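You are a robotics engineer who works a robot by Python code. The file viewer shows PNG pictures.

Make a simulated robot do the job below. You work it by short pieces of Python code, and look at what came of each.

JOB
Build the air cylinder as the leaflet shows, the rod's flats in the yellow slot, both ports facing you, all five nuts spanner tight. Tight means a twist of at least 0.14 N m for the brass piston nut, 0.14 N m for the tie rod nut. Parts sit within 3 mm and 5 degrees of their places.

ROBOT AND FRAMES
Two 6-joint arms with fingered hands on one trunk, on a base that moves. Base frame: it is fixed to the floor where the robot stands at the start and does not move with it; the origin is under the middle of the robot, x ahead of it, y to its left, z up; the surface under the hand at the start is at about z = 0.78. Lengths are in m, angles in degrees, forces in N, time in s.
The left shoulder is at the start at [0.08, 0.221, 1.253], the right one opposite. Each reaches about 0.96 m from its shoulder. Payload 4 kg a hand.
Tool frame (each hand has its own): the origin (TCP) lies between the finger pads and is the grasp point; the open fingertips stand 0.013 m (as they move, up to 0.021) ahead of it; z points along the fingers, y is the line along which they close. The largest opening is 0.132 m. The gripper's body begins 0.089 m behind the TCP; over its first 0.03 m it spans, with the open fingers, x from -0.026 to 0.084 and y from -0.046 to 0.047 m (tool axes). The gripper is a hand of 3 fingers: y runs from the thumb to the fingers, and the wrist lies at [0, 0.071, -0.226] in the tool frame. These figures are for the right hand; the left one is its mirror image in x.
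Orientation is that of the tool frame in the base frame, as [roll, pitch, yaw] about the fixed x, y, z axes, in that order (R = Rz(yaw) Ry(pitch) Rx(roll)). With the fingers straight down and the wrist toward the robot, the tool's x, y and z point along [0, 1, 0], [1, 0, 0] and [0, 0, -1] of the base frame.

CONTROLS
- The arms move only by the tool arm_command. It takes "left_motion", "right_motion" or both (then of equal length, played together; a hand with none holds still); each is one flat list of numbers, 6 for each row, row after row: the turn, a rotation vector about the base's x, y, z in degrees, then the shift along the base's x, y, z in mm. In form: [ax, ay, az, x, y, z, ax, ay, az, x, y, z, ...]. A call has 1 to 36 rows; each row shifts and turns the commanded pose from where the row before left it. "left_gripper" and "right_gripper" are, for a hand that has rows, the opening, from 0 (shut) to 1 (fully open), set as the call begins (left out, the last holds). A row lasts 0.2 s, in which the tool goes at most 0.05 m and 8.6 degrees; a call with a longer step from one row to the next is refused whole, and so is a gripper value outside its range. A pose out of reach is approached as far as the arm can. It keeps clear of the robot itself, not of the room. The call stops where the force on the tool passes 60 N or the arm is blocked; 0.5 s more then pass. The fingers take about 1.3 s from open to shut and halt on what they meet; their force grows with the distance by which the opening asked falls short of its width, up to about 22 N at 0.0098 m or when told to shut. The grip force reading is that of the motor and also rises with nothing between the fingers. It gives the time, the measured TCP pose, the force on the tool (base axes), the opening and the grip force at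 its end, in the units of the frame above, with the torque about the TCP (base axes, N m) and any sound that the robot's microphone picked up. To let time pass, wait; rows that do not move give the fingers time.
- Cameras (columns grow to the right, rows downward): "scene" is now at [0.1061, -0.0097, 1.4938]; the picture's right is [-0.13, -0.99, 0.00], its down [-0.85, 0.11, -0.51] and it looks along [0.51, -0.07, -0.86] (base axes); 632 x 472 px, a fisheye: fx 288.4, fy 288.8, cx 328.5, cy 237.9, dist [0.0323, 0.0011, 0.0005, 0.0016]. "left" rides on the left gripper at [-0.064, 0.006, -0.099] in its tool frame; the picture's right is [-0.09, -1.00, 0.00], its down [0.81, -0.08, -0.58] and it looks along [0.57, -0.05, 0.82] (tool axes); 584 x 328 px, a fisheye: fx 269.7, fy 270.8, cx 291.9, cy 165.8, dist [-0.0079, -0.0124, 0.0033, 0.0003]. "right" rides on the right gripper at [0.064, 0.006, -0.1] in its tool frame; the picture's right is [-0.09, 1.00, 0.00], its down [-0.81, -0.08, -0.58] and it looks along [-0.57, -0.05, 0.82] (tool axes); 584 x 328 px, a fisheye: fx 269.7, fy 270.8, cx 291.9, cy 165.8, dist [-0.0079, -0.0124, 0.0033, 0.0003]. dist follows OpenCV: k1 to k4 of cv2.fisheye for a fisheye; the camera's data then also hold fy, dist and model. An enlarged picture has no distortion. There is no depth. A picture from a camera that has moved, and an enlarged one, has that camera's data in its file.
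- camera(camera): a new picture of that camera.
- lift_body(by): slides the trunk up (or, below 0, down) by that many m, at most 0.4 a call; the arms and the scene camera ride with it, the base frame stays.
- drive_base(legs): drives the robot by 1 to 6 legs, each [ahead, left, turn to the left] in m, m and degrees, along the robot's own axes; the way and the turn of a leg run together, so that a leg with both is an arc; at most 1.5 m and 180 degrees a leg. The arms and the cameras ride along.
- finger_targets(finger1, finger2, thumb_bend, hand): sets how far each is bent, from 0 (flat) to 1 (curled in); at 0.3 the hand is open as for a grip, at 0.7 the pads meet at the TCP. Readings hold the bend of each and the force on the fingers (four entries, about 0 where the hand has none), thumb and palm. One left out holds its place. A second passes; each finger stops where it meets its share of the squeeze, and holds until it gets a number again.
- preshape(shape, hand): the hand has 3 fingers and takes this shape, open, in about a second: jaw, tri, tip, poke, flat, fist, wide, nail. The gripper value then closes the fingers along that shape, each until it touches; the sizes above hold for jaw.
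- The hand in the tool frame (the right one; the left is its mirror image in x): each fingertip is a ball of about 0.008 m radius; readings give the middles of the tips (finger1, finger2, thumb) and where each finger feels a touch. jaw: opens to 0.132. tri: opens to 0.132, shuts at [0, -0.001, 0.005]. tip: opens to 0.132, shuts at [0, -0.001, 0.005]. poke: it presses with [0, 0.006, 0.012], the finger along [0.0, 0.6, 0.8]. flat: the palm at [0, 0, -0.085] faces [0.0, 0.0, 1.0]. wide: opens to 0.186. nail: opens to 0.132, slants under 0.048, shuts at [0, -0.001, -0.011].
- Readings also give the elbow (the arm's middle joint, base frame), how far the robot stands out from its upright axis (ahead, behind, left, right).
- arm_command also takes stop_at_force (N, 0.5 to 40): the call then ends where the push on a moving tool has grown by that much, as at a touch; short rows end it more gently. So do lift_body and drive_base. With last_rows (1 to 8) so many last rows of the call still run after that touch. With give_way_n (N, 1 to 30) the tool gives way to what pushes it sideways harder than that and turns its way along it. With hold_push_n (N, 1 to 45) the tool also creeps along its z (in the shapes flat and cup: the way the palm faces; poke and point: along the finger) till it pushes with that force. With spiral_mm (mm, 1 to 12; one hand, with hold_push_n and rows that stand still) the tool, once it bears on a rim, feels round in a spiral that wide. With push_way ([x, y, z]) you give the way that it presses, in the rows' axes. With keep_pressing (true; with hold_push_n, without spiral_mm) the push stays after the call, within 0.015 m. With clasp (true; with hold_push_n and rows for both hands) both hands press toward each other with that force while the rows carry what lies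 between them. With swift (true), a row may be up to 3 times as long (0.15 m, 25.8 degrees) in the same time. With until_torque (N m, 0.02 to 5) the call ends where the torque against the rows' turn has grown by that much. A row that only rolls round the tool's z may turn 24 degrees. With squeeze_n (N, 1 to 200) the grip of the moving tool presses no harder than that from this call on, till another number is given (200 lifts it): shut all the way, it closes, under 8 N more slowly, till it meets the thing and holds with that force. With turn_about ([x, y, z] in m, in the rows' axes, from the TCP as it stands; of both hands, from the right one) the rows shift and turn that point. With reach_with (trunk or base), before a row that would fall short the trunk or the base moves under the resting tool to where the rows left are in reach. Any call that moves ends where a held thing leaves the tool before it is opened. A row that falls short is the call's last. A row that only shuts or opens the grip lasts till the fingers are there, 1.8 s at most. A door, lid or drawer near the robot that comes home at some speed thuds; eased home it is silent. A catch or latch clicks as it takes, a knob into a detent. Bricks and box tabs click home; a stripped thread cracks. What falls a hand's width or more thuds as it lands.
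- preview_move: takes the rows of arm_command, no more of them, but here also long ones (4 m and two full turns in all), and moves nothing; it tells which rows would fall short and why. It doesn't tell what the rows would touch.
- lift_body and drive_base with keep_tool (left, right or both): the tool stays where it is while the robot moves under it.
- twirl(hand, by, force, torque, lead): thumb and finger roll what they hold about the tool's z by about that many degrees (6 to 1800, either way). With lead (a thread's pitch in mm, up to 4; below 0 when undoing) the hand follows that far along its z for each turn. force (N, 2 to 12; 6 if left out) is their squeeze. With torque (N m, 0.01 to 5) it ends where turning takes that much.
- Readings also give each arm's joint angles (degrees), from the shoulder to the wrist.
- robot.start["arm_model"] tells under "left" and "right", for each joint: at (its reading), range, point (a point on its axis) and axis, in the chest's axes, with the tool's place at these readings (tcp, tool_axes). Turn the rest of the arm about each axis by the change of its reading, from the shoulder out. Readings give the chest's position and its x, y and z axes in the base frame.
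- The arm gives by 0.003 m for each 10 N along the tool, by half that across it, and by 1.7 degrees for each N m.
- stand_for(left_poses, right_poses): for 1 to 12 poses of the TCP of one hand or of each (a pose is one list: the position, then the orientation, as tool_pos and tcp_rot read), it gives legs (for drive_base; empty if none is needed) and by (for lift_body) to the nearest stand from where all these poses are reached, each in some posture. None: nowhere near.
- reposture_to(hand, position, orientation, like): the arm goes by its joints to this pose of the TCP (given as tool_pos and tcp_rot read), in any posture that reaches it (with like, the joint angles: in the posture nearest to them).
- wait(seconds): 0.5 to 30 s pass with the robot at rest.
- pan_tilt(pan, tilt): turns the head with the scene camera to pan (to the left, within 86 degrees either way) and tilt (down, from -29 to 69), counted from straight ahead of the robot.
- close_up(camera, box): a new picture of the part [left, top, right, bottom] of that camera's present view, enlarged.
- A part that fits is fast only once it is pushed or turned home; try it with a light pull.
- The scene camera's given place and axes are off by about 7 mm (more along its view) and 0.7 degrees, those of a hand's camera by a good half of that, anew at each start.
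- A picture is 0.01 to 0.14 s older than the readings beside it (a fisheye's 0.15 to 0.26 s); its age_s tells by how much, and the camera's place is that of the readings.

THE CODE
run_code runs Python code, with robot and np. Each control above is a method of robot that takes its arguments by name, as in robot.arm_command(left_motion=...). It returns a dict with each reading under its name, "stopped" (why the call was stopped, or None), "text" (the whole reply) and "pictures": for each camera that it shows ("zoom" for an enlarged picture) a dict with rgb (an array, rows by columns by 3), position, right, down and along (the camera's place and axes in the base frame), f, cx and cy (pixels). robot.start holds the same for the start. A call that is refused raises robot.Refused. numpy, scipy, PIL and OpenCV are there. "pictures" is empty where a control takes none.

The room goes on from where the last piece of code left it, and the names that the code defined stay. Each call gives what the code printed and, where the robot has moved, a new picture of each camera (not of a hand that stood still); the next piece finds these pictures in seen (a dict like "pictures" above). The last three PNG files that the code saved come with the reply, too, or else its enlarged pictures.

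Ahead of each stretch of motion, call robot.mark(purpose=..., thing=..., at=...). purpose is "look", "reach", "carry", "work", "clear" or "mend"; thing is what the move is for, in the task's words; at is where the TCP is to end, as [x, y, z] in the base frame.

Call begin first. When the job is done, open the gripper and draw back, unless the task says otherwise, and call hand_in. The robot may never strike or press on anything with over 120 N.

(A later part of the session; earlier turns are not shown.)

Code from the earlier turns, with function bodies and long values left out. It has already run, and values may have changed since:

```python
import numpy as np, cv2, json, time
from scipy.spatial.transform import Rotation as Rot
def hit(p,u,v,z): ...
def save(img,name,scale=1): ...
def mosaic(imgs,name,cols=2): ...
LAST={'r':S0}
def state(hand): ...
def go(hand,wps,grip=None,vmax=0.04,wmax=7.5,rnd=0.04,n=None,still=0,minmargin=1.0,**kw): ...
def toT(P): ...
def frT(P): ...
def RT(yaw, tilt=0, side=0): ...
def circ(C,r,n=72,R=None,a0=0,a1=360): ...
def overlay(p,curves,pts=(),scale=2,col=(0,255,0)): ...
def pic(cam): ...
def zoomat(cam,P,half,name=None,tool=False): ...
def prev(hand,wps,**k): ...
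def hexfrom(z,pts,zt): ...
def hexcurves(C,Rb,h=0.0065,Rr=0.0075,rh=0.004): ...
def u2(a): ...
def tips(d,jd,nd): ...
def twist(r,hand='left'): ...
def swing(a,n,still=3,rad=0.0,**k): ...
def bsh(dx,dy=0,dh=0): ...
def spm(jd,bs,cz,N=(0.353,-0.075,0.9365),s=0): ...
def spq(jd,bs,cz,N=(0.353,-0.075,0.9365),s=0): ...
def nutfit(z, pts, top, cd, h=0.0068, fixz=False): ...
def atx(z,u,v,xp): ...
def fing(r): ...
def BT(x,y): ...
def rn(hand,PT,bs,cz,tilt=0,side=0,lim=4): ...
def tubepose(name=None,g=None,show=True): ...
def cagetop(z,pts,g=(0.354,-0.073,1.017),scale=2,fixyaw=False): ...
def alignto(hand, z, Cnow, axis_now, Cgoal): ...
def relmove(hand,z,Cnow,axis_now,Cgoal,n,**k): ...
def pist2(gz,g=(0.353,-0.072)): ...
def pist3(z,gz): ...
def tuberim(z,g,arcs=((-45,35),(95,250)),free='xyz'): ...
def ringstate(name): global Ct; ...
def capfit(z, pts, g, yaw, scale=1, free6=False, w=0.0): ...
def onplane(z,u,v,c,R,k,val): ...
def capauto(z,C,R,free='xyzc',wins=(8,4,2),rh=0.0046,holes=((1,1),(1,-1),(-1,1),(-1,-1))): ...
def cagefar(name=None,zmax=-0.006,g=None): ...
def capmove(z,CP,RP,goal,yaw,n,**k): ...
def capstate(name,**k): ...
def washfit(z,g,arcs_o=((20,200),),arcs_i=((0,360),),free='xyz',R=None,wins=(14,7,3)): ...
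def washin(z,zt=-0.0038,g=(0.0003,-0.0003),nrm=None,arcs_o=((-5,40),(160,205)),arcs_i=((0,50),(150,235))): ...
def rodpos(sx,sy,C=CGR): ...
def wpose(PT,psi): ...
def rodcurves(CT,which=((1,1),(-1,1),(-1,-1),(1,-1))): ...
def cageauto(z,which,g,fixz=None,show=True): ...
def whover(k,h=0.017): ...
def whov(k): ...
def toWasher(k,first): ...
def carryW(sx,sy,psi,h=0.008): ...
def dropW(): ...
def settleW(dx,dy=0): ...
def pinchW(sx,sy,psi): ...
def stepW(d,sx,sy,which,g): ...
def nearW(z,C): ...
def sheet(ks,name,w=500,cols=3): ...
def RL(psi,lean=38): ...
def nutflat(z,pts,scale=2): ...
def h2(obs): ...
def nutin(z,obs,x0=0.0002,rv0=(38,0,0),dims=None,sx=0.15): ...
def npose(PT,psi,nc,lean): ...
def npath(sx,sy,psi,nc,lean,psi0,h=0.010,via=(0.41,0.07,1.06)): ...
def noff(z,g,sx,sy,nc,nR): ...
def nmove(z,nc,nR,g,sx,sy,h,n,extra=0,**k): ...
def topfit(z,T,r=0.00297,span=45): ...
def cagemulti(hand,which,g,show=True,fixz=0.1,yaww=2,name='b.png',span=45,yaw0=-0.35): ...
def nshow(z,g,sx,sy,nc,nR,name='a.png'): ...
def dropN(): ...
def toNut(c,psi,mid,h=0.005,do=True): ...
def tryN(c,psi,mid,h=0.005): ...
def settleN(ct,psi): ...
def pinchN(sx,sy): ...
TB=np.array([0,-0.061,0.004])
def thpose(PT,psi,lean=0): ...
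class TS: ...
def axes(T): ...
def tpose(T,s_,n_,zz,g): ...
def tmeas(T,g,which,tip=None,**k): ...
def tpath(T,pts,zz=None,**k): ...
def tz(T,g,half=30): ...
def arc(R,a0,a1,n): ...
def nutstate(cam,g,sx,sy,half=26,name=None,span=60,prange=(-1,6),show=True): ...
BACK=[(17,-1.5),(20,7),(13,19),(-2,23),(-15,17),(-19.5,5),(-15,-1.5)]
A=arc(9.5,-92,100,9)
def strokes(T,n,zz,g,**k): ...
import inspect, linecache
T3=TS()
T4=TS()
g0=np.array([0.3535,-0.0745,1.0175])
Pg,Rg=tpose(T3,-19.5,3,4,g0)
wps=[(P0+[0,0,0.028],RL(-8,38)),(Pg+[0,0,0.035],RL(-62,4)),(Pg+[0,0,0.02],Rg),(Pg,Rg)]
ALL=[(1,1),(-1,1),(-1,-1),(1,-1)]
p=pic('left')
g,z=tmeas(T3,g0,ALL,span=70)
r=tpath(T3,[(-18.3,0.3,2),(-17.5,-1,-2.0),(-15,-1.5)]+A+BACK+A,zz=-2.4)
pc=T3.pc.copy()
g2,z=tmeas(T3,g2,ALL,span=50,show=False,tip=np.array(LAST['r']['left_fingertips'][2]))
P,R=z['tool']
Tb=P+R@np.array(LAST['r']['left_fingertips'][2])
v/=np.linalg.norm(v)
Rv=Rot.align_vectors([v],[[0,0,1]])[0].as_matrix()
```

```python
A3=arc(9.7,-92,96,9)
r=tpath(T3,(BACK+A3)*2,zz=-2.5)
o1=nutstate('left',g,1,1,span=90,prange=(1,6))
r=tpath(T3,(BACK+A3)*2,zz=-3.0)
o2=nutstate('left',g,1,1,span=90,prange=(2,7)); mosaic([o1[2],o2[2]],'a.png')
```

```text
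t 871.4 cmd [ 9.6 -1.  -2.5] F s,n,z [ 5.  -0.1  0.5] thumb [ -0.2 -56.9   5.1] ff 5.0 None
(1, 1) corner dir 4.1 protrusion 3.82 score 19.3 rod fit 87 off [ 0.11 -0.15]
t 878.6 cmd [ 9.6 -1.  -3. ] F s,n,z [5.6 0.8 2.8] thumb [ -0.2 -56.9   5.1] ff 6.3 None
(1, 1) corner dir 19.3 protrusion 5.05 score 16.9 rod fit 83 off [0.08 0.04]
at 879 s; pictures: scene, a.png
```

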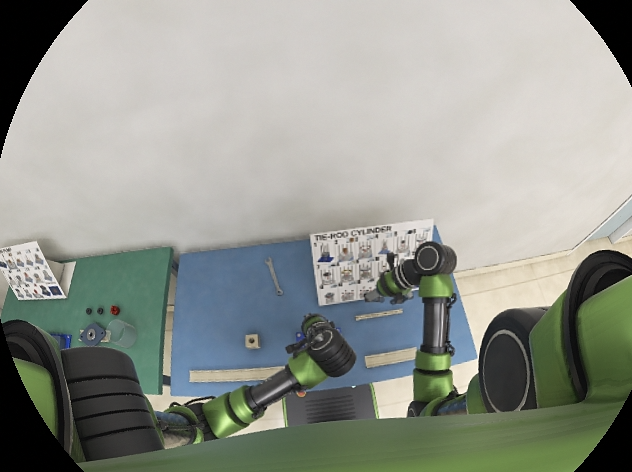

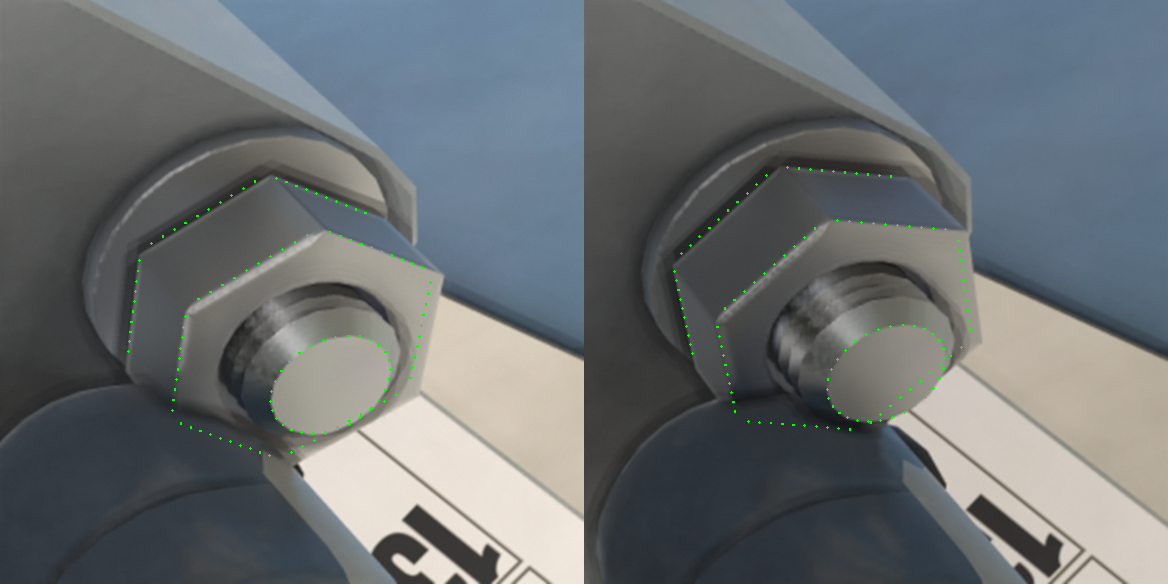

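```python
r=tpath(T3,(BACK+A3),zz=-2.8)
o1=nutstate('left',g,1,1,span=90,prange=(3,7))
r=tpath(T3,(BACK+A3),zz=-2.8)
o2=nutstate('left',g,1,1,span=90,prange=(3,7)); mosaic([o1[2],o2[2]],'a.png')
```

```text
t 882.6 cmd [ 9.6 -1.  -2.8] F s,n,z [4.6 1.5 4.1] thumb [ -0.3 -58.    4.7] ff 7.0 None
(1, 1) corner dir 5.4 protrusion 5.98 score 18.2 rod fit 81 off [-0.09 -0.03]
t 886.6 cmd [ 9.6 -1.  -2.8] F s,n,z [3.7 2.2 3.9] thumb [  0.3 -60.3   3.6] ff 5.8 None
(1, 1) corner dir 23.6 protrusion 6.51 score 15.9 rod fit 84 off [0.17 0.09]
at 887 s; pictures: scene, a.png
```

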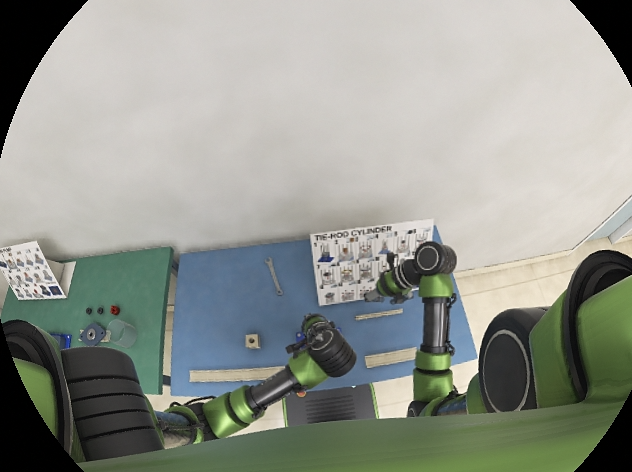

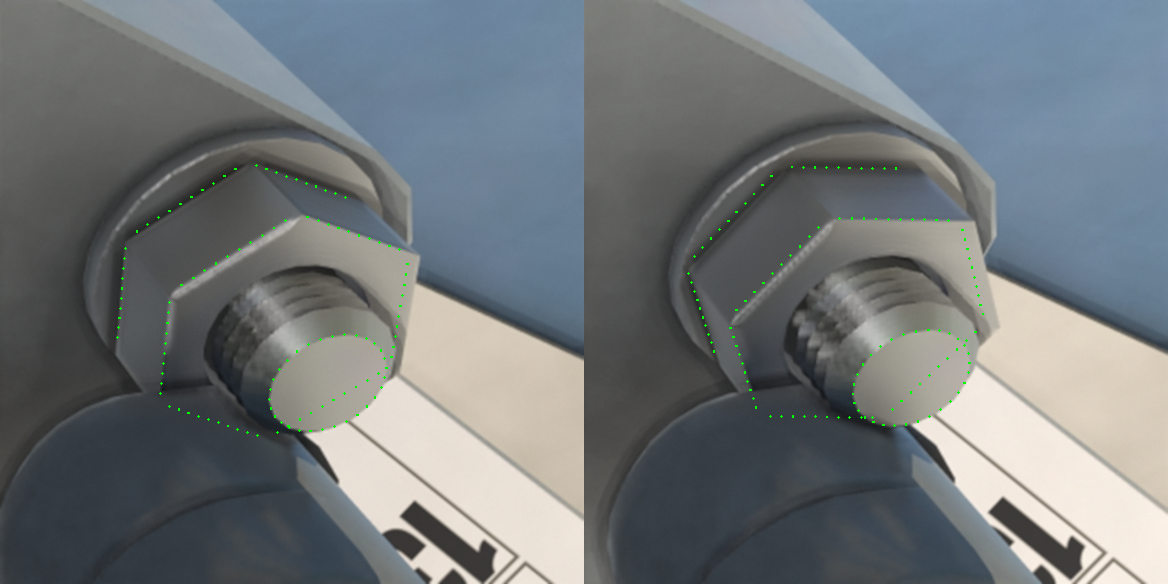

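```python
r=tpath(T3,(BACK+A3),zz=-3.6)
o2=nutstate('left',g,1,1,span=90,prange=(4,8),name='a.png')
```

```text
t 891.0 cmd [ 9.6 -1.  -3.6] F s,n,z [6.9 2.2 3.4] thumb [ -0.6 -57.9   4.7] ff 7.2 None
(1, 1) corner dir 14.1 protrusion 6.53 score 8.0 rod fit 27 off [0.02 0.03]
at 891 s; pictures: scene, a.png
```

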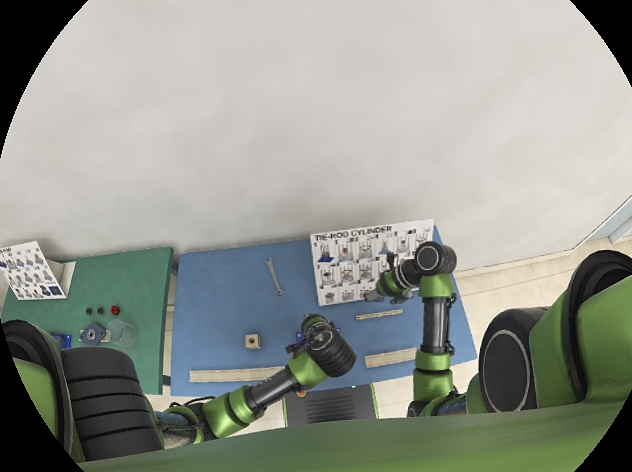

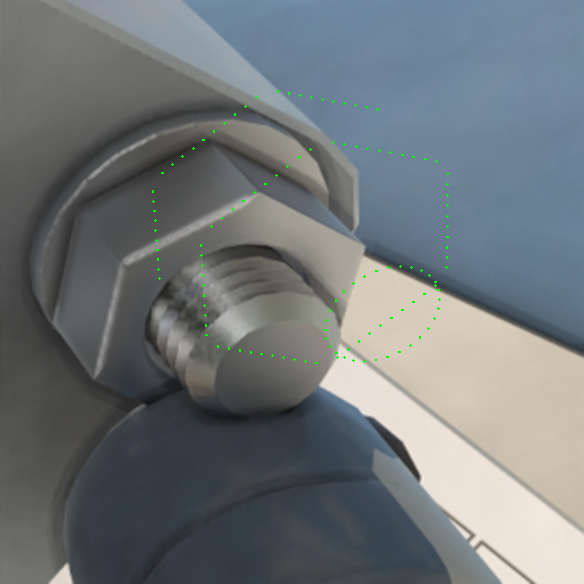

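```python
print(LAST['r']['left_fingertips'],LAST['r']['left_tool_pos'],LAST['r']['left_touch'])
pc=T3.pc.copy()
g2,z=tmeas(T3,g+[0,0,0.003],ALL,span=100,show=True); pm=T3.pc.copy(); T3.pc=pc
o2=nutstate('left',g2,1,1,span=90,prange=(4,8),name='a.png')
```

```text
[[-0.0117, 0.0602, 0.0044], [0.0125, 0.0604, 0.0046], [-0.0006, -0.0579, 0.0047]] [0.3142, -0.1203, 1.0178] [None, None, [-0.0054, -0.0624, 0.01]]
(1, 1) [ 0.3844 -0.0427  1.0184] 2.91 {'rms': 0.51, 'n': 48, 'inl': 32}
(-1, 1) [ 0.3241 -0.0475  1.0184] 2.96 {'rms': 0.31, 'n': 88, 'inl': 81}
(-1, -1) [ 0.3236 -0.1036  1.0184] 2.94 {'rms': 0.23, 'n': 89, 'inl': 87}
(1, -1) [ 0.3799 -0.1041  1.0184] 2.94 {'rms': 0.24, 'n': 83, 'inl': 76}
cage [ 0.351  -0.0722  1.0231] yaw 0.59 res 18.47
thumb s,n,z [16.3 -0.  -7.9]
(1, 1) corner dir 42.0 protrusion 7.08 score 6.5 rod fit 18 off [ 0.04 -0.05]
at 891 s; pictures: a.png
```

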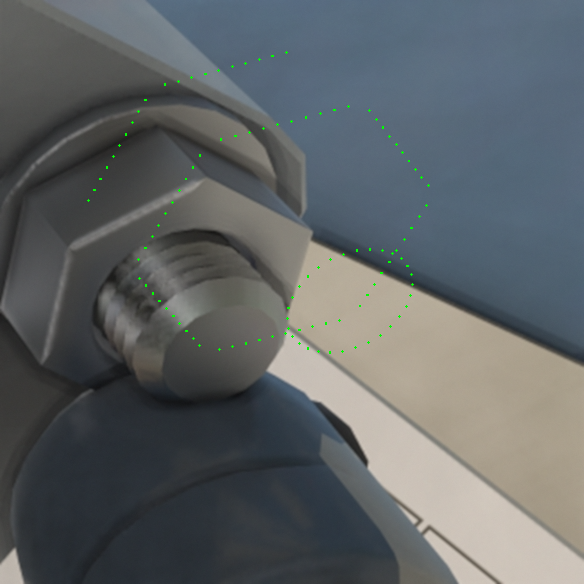

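```python
g2=cagemulti('left',[(-1,1),(-1,-1),(1,-1)],g+[0,0,0.002],span=100,show=False)
z=zoomat('left',frT(rodpos(1,1,g2))-[0,0,0.006],24,'ns')
save(overlay(z,rodcurves(g2,[(1,1)])),'a.png')
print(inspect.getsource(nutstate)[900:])
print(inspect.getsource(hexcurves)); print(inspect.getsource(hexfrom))
```

```text
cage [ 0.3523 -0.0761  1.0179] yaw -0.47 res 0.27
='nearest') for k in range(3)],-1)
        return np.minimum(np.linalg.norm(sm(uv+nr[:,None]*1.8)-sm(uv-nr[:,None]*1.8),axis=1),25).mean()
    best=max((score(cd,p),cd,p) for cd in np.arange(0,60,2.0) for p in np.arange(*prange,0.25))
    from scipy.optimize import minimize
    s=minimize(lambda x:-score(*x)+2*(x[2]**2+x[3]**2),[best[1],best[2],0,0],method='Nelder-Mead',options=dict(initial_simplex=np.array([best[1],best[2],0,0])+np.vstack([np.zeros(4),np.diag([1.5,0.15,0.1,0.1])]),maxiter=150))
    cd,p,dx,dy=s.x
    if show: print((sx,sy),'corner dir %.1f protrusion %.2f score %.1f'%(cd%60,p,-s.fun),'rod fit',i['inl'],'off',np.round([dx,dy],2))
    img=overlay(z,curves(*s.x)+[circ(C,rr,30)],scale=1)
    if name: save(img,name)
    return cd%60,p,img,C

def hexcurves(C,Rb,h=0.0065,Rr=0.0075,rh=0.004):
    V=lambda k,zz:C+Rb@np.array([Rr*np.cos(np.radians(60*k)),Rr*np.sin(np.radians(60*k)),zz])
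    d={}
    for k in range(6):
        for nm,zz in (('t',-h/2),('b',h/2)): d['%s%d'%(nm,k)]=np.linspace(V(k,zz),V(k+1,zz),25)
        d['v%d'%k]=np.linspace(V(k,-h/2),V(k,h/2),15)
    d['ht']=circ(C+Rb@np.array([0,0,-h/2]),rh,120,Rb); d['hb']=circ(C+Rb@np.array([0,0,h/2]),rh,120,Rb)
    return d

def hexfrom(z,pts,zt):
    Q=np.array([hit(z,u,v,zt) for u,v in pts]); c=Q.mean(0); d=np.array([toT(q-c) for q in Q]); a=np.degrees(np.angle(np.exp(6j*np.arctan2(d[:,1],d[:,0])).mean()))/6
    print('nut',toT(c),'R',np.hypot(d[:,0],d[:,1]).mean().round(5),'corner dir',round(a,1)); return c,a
at 891 s; pictures: b.png, a.png
```

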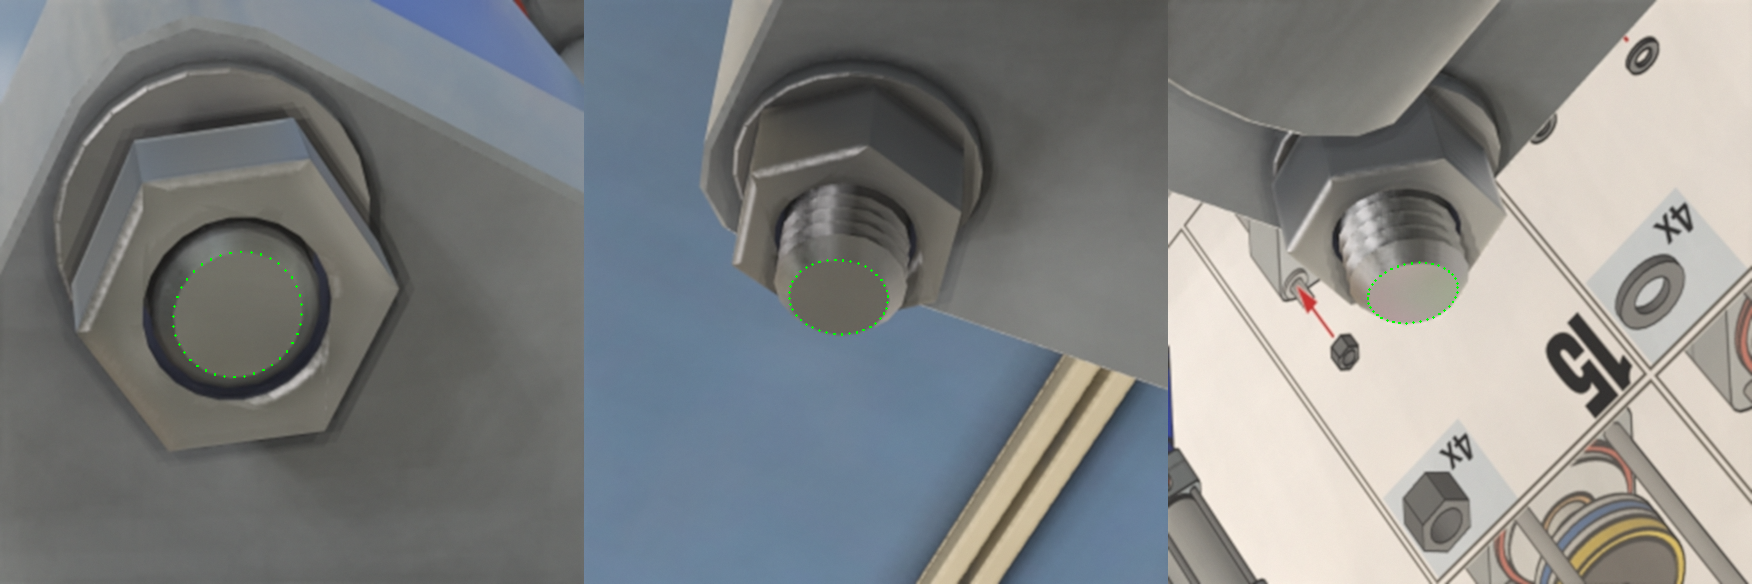

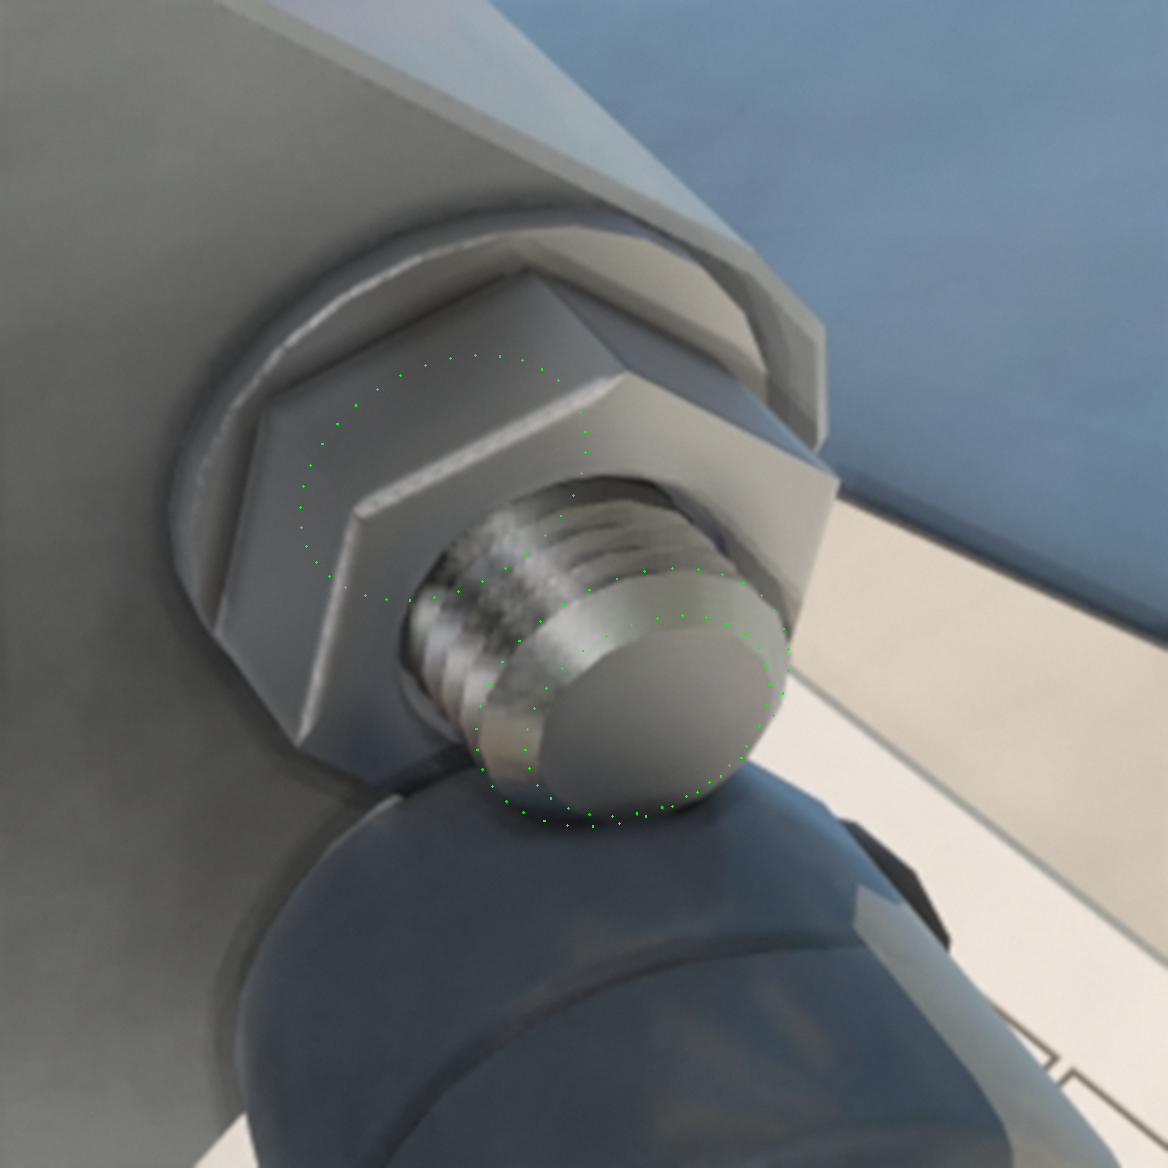

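```python
best=[]
for p in np.arange(4,7,0.1):
    zt=g2[2]-p/1000; Q=np.array([toT(hit(z,u/2,v/2,zt))-rodpos(1,1,g2) for u,v in [(625,373),(357,517),(298,746),(838,482)]])
    best.append((np.std(np.hypot(Q[:,0],Q[:,1])-0.0075)+abs(np.mean(np.hypot(Q[:,0],Q[:,1])-0.0075)),p,np.degrees(np.arctan2(Q[:,1],Q[:,0]))%60))
print(min(best,key=lambda t:t[0]))
T4.psi=297
gg=np.array([0.3535,-0.0748,1.0175])
W1=tpose(T3,17,-1.5,0,gg); W2=tpose(T3,16,-3,10,gg); W4=tpose(T4,-19.5,3,4,gg)
Rm=RT(295); W3=(frT(rodpos(-1,1,gg)+[0.010,0.015,0.010])-Rm@TB,Rm)
wps=[W1,W2,W3,W4]
o=prev('left',wps,vmax=0.012,rnd=0.005); print(o)
if o[2].startswith('every') and o[0][0]>2:
    robot.mark(purpose='reach',thing='tie rod nut',at=[float(x) for x in W4[0]-[0,0,0.006]])
    r=go('left',wps,vmax=0.012,rnd=0.005)
    g,z=tmeas(T4,gg,ALL,span=80)
    P,R=z['tool']; Tb=P+R@TB
    v=Tb-np.array(z['position']); v/=np.linalg.norm(v); Rv=Rot.align_vectors([v],[[0,0,1]])[0].as_matrix()
    save(overlay(z,[circ(Tb,0.008,60,Rv)]+rodcurves(g,[(-1,1)])),'a.png')
```

```text
(np.float64(9.500472853662073e-05), np.float64(4.899999999999997), array([ 0.4497, 58.1819, 56.2637,  0.6782]))
((np.float64(5.9), np.float64(3.1), array([ -76.,  -22.,    0.,  126.,  -41., -109.,  -89.])), 9, 'every row is in reach')
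t 893.4 stopped: None | left pos [0.2546, -0.0863, 1.025] rot [179.1, 0.4, -70.0] F [0.0, -0.7, -0.1] M [0.0, -0.05, -0.02] open 0.1018 grip 0.0 ff [0.1, 0.1, 0.1, 0.1, 0.0, 0.0] q [-76.3, -22.1, 0.0, 125.9, -40.6, -109.5, -88.6]
   > left joints allow a turn about the tool's z of: [80.0, -10.0]
   > stops so far: 1
(1, 1) [ 0.3923 -0.0515  1.0175] 3.04 {'rms': 0.66, 'n': 71, 'inl': 44}
(-1, 1) [ 0.328  -0.0455  1.0175] 3.0 {'rms': 0.25, 'n': 90, 'inl': 88}
(-1, -1) [ 0.3276 -0.1022  1.0175] 2.96 {'rms': 0.26, 'n': 82, 'inl': 76}
(1, -1) [ 0.3841 -0.1022  1.0175] 2.95 {'rms': 0.21, 'n': 84, 'inl': 77}
cage [ 0.3563 -0.0748  1.0187] yaw -1.99 res 18.46
thumb s,n,z [-23.    2.6   1.5]
at 893 s; pictures: scene, left, a.png
```

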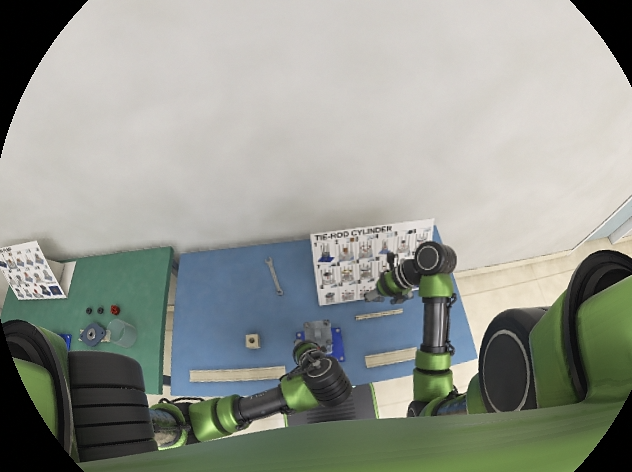

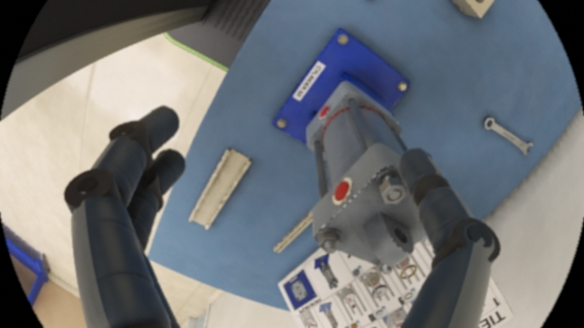

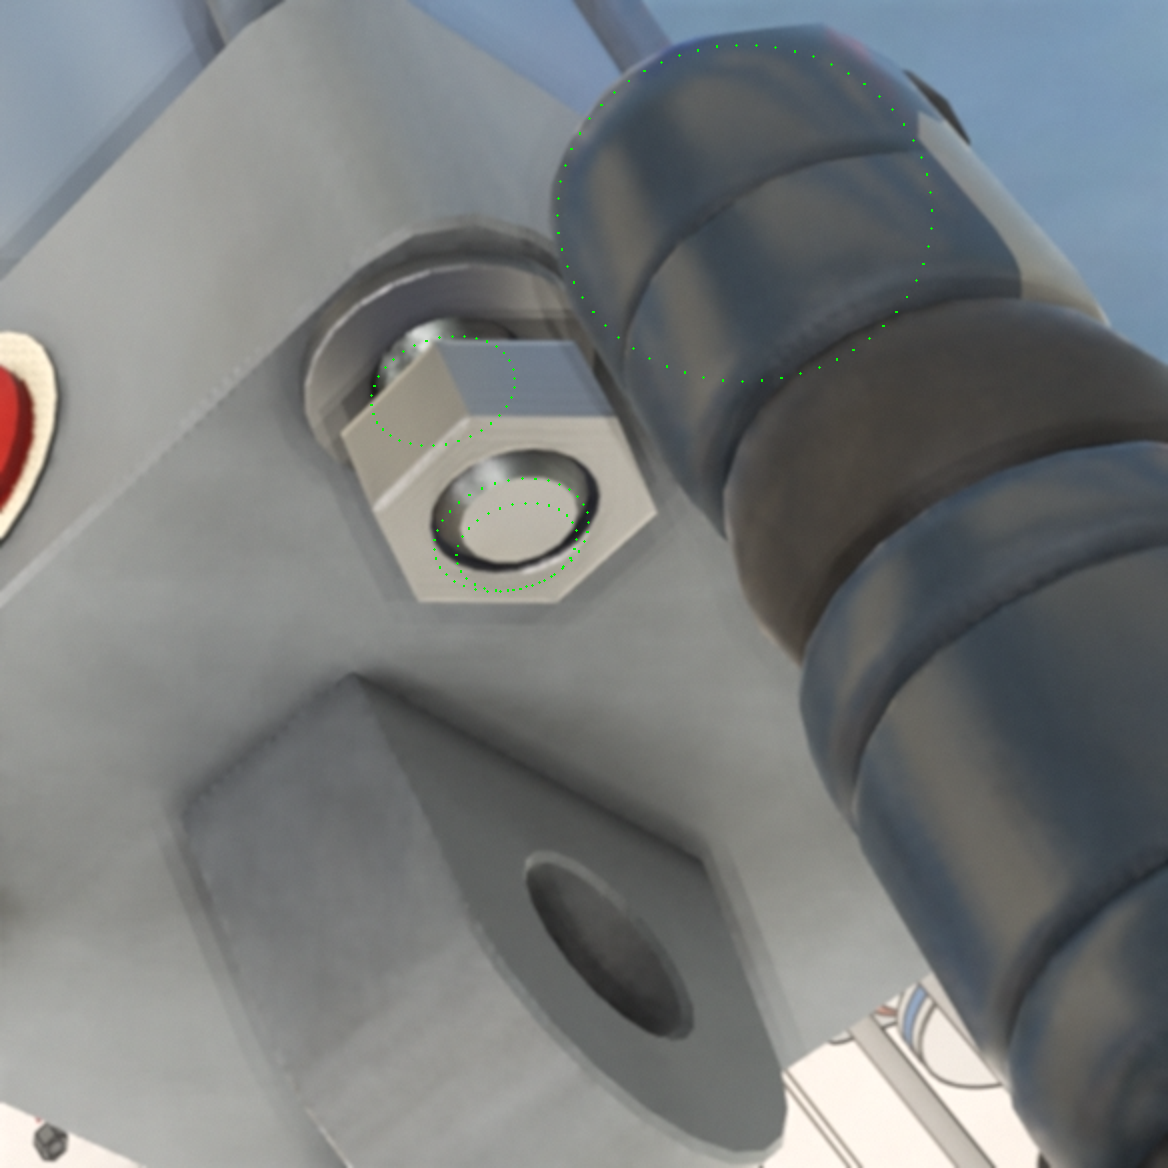

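```python
R3=[(-1,1),(-1,-1),(1,-1)]
g,z=tmeas(T4,gg+[0.002,0.001,0],R3,span=60,show=False)
A4=arc(9.5,-92,76,8)
BACK4=[(12.5,11),(9,20),(-3,23),(-15,17),(-19.5,5),(-15,-1.5)]
if abs(T4.pc[0]+21)<4 and abs(T4.pc[1]-3)<4 and abs(T4.pc[2]-3)<4:
    robot.mark(purpose='work',thing='run the tie rod nut down',at=[float(x) for x in state('left')[0]])
    r=tpath(T4,[(-18.5,0,-1.5),(-15,-1.5)]+A4+BACK4+A4,zz=-2.4)
    o1=nutstate('left',g,-1,1,span=90,name='a.png')
```

```text
cage [ 0.3559 -0.0738  1.0177] yaw -0.31 res 0.55
thumb s,n,z [-22.    2.5   2.6]
t 898.8 cmd [ 9.2  2.3 -2.4] F s,n,z [ 5.   5.  -0.1] thumb [  0.3 -63.    4.2] ff 7.7 None
(-1, 1) corner dir 9.9 protrusion 1.97 score 20.3 rod fit 76 off [-0.06 -0.11]
at 900 s; pictures: scene, left, b.png, a.png
```

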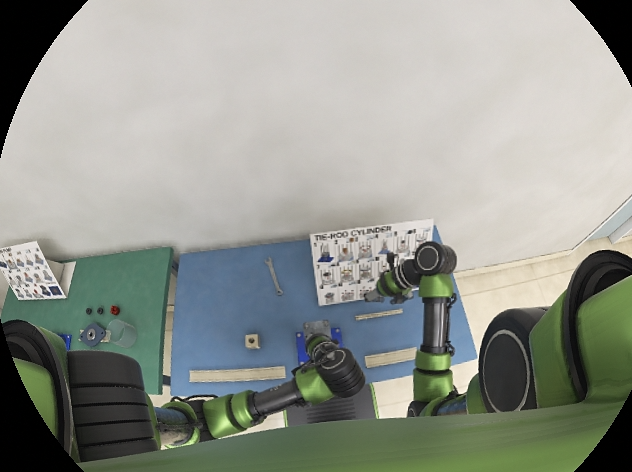

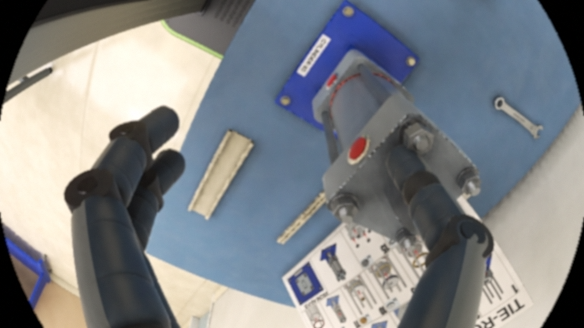

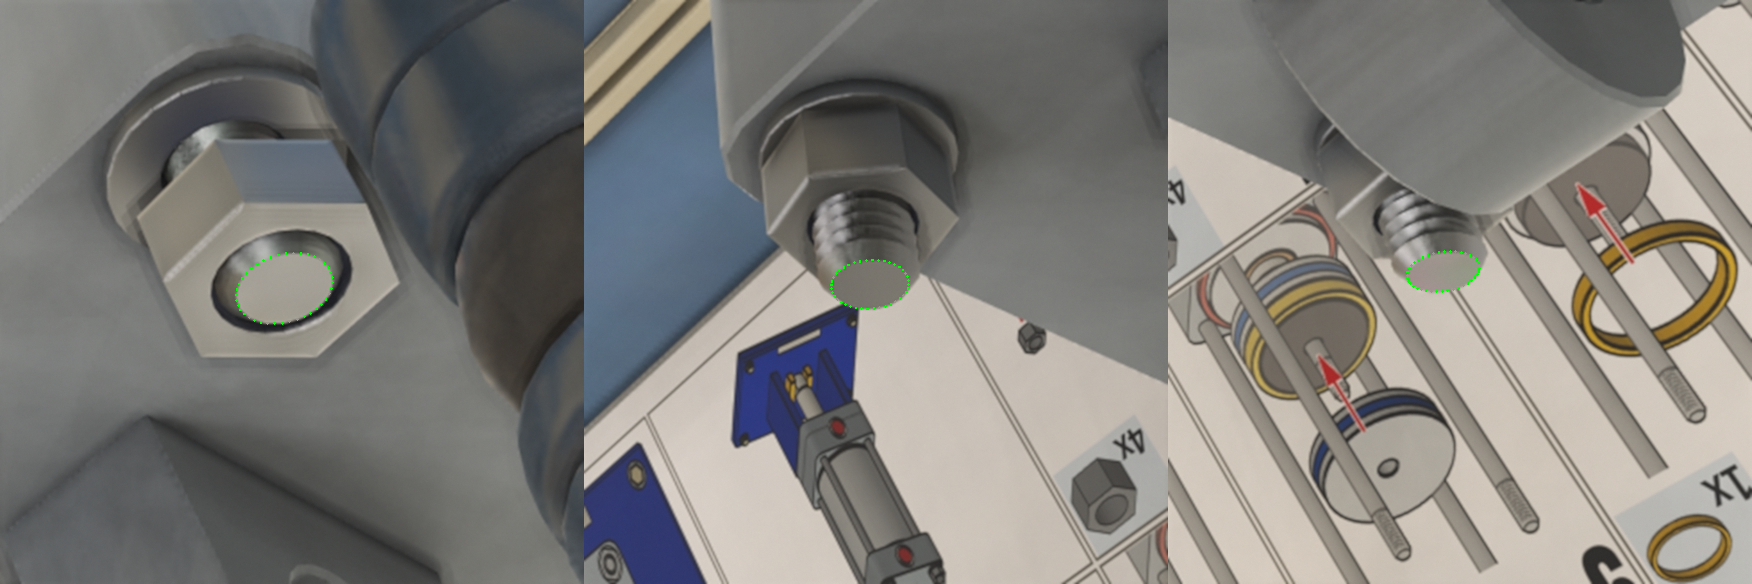

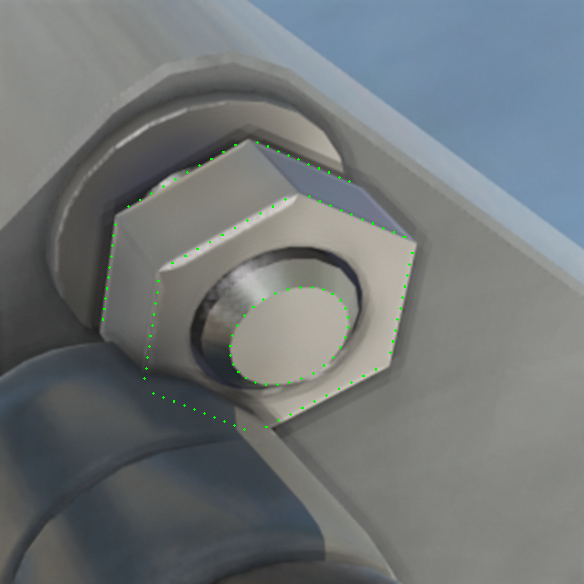

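```python
pc=T4.pc.copy()
g2,z=tmeas(T4,g,[(1,1),(-1,1),(-1,-1)],span=90,show=False,tip=np.array(LAST['r']['left_fingertips'][2])); T4.pc=pc
P,R=z['tool']; Tb=P+R@np.array(LAST['r']['left_fingertips'][2])
print(LAST['r']['left_touch'],(toT(Tb)-g2)*1000)
z=zoomat('left',Tb,70)
v=Tb-np.array(z['position']); v/=np.linalg.norm(v); Rv=Rot.align_vectors([v],[[0,0,1]])[0].as_matrix()
lug=[np.array([frT(g2+np.array([x,y,h])/1000) for x,y,h in np.linspace(a,b,30)]) for a,b in [((-15,8,-13),(15,8,-13)),((-15,-8,-13),(-15,8,-13)),((-15,8,-13),(-15,8,-1))]]
save(overlay(z,[circ(Tb,0.008,60,Rv)]+rodcurves(g2,[(-1,1)])+lug),'a.png')
```

```text
cage [ 0.355  -0.0745  1.019 ] yaw -0.3 res 0.51
thumb s,n,z [13.8  3.5 -2.9]
[None, None, [-0.0063, -0.0601, 0.0043]] [-18.6954  17.6697  -2.8939]
at 900 s; pictures: b.png, a.png
```

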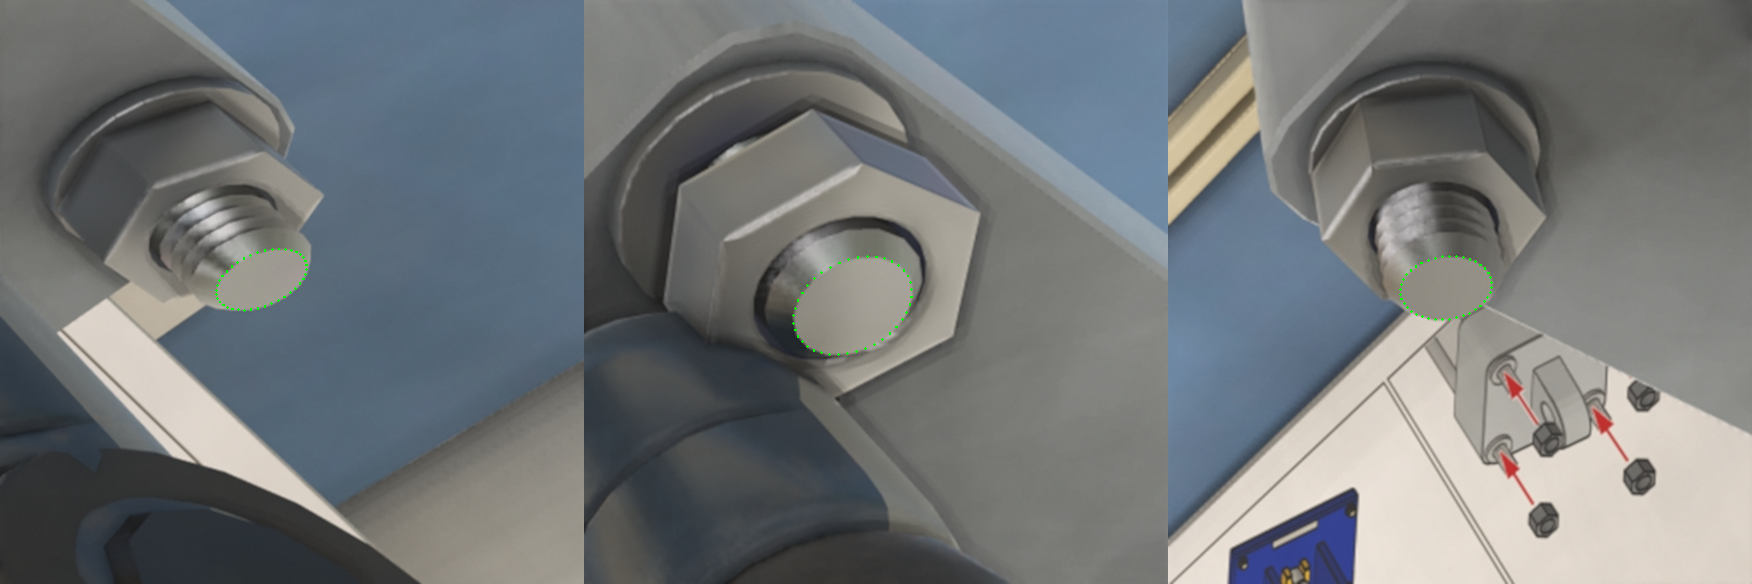

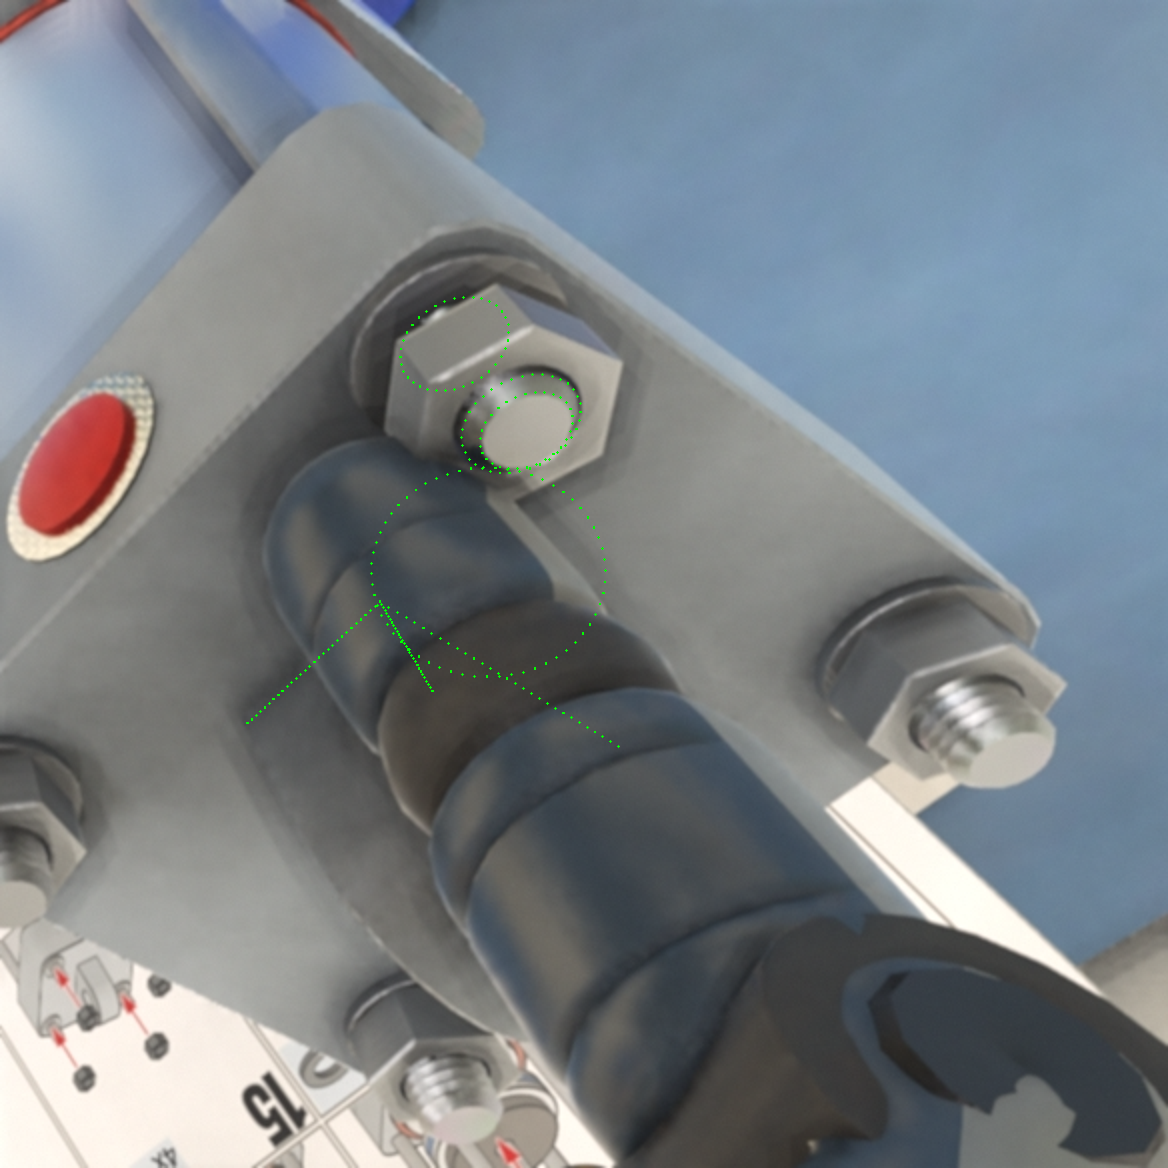

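```python
B4=BACK4[1:]; S4=B4+A4+[BACK4[0]]
r=tpath(T4,[(14,0.5,1),(14.2,6,3),(12.5,13,0)]+S4*2,zz=-2.7)
o1=nutstate('left',g,-1,1,span=90,prange=(1,6))
r=tpath(T4,S4*2,zz=-3.2)
o2=nutstate('left',g,-1,1,span=90,prange=(2,7)); mosaic([o1[2],o2[2]],'a.png')
```

```text
t 906.5 cmd [12.5 11.  -2.7] F s,n,z [0.3 2.9 0.4] thumb [  0.4 -57.8   5.3] ff 2.4 None
(-1, 1) corner dir 15.1 protrusion 2.51 score 20.5 rod fit 75 off [ 0.28 -0.06]
t 912.7 cmd [12.5 11.  -3.2] F s,n,z [0.8 2.7 0.5] thumb [  0.4 -57.8   5.3] ff 2.5 None
(-1, 1) corner dir 11.7 protrusion 3.38 score 20.6 rod fit 78 off [ 0.28 -0.06]
at 913 s; pictures: scene, left, a.png
```

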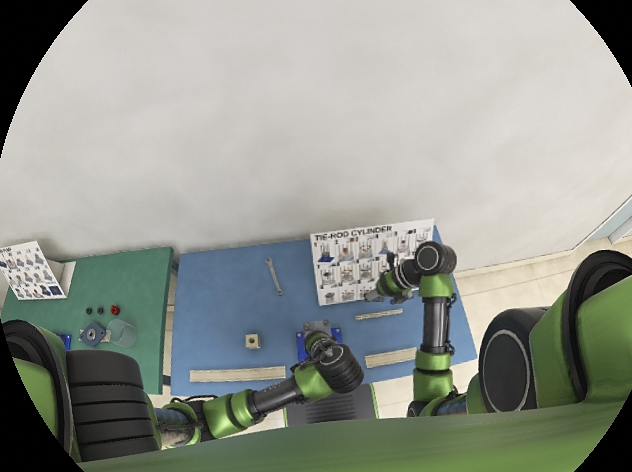

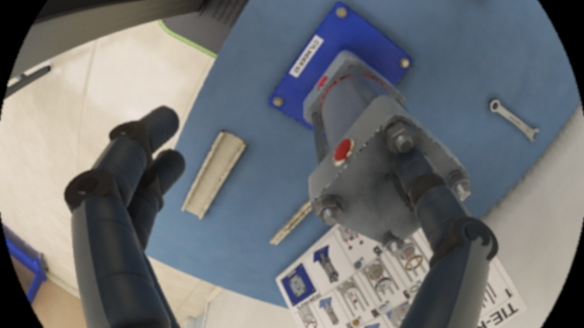

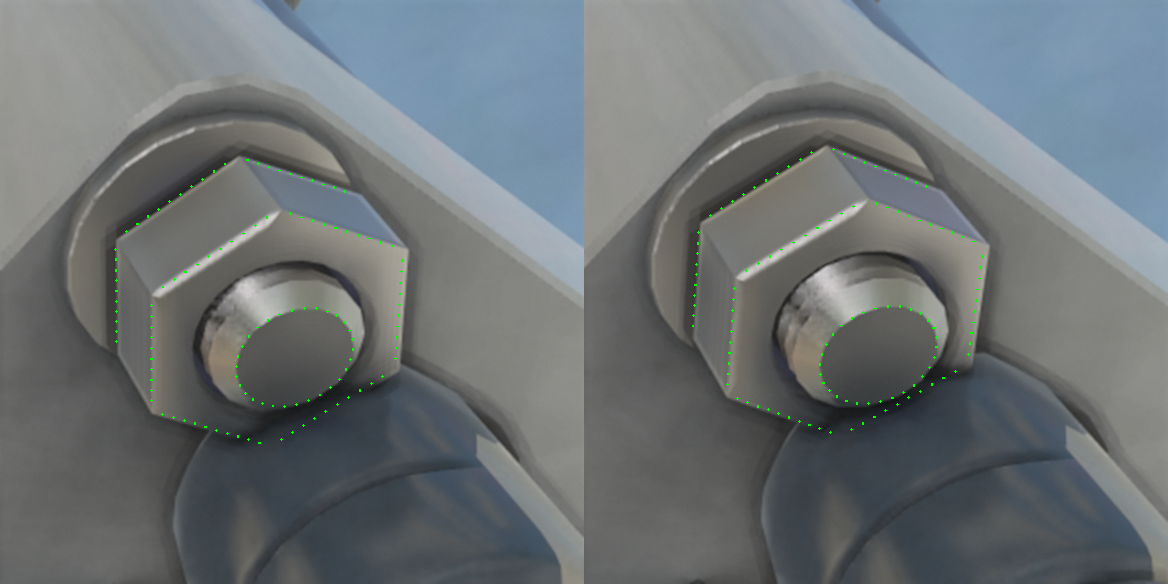

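```python
S5=[(9,20),(-3,23),(-15,17),(-19.5,5),(-15,-1.5)]+arc(9.5,-92,80,8)+[(16,4.5),(15.5,13)]
r=tpath(T4,S5*2,zz=-3.4)
o1=nutstate('left',g,-1,1,span=90,prange=(2,7))
r=tpath(T4,S5*2,zz=-3.7)
o2=nutstate('left',g,-1,1,span=90,prange=(3,7)); mosaic([o1[2],o2[2]],'a.png')
```

```text
t 919.4 cmd [15.5 13.  -3.4] F s,n,z [ 0.9  0.5 -1.4] thumb [ -0.1 -59.2   4.9] ff 0.0 None
(-1, 1) corner dir 50.8 protrusion 5.18 score 20.6 rod fit 83 off [-0.12 -0.11]
t 926.0 cmd [15.5 13.  -3.7] F s,n,z [-0.4 -0.2 -0.3] thumb [  0.1 -57.6   5.1] ff 0.0 None
(-1, 1) corner dir 1.1 protrusion 5.64 score 20.9 rod fit 83 off [ 0.07 -0.02]
at 926 s; pictures: scene, left, a.png
```

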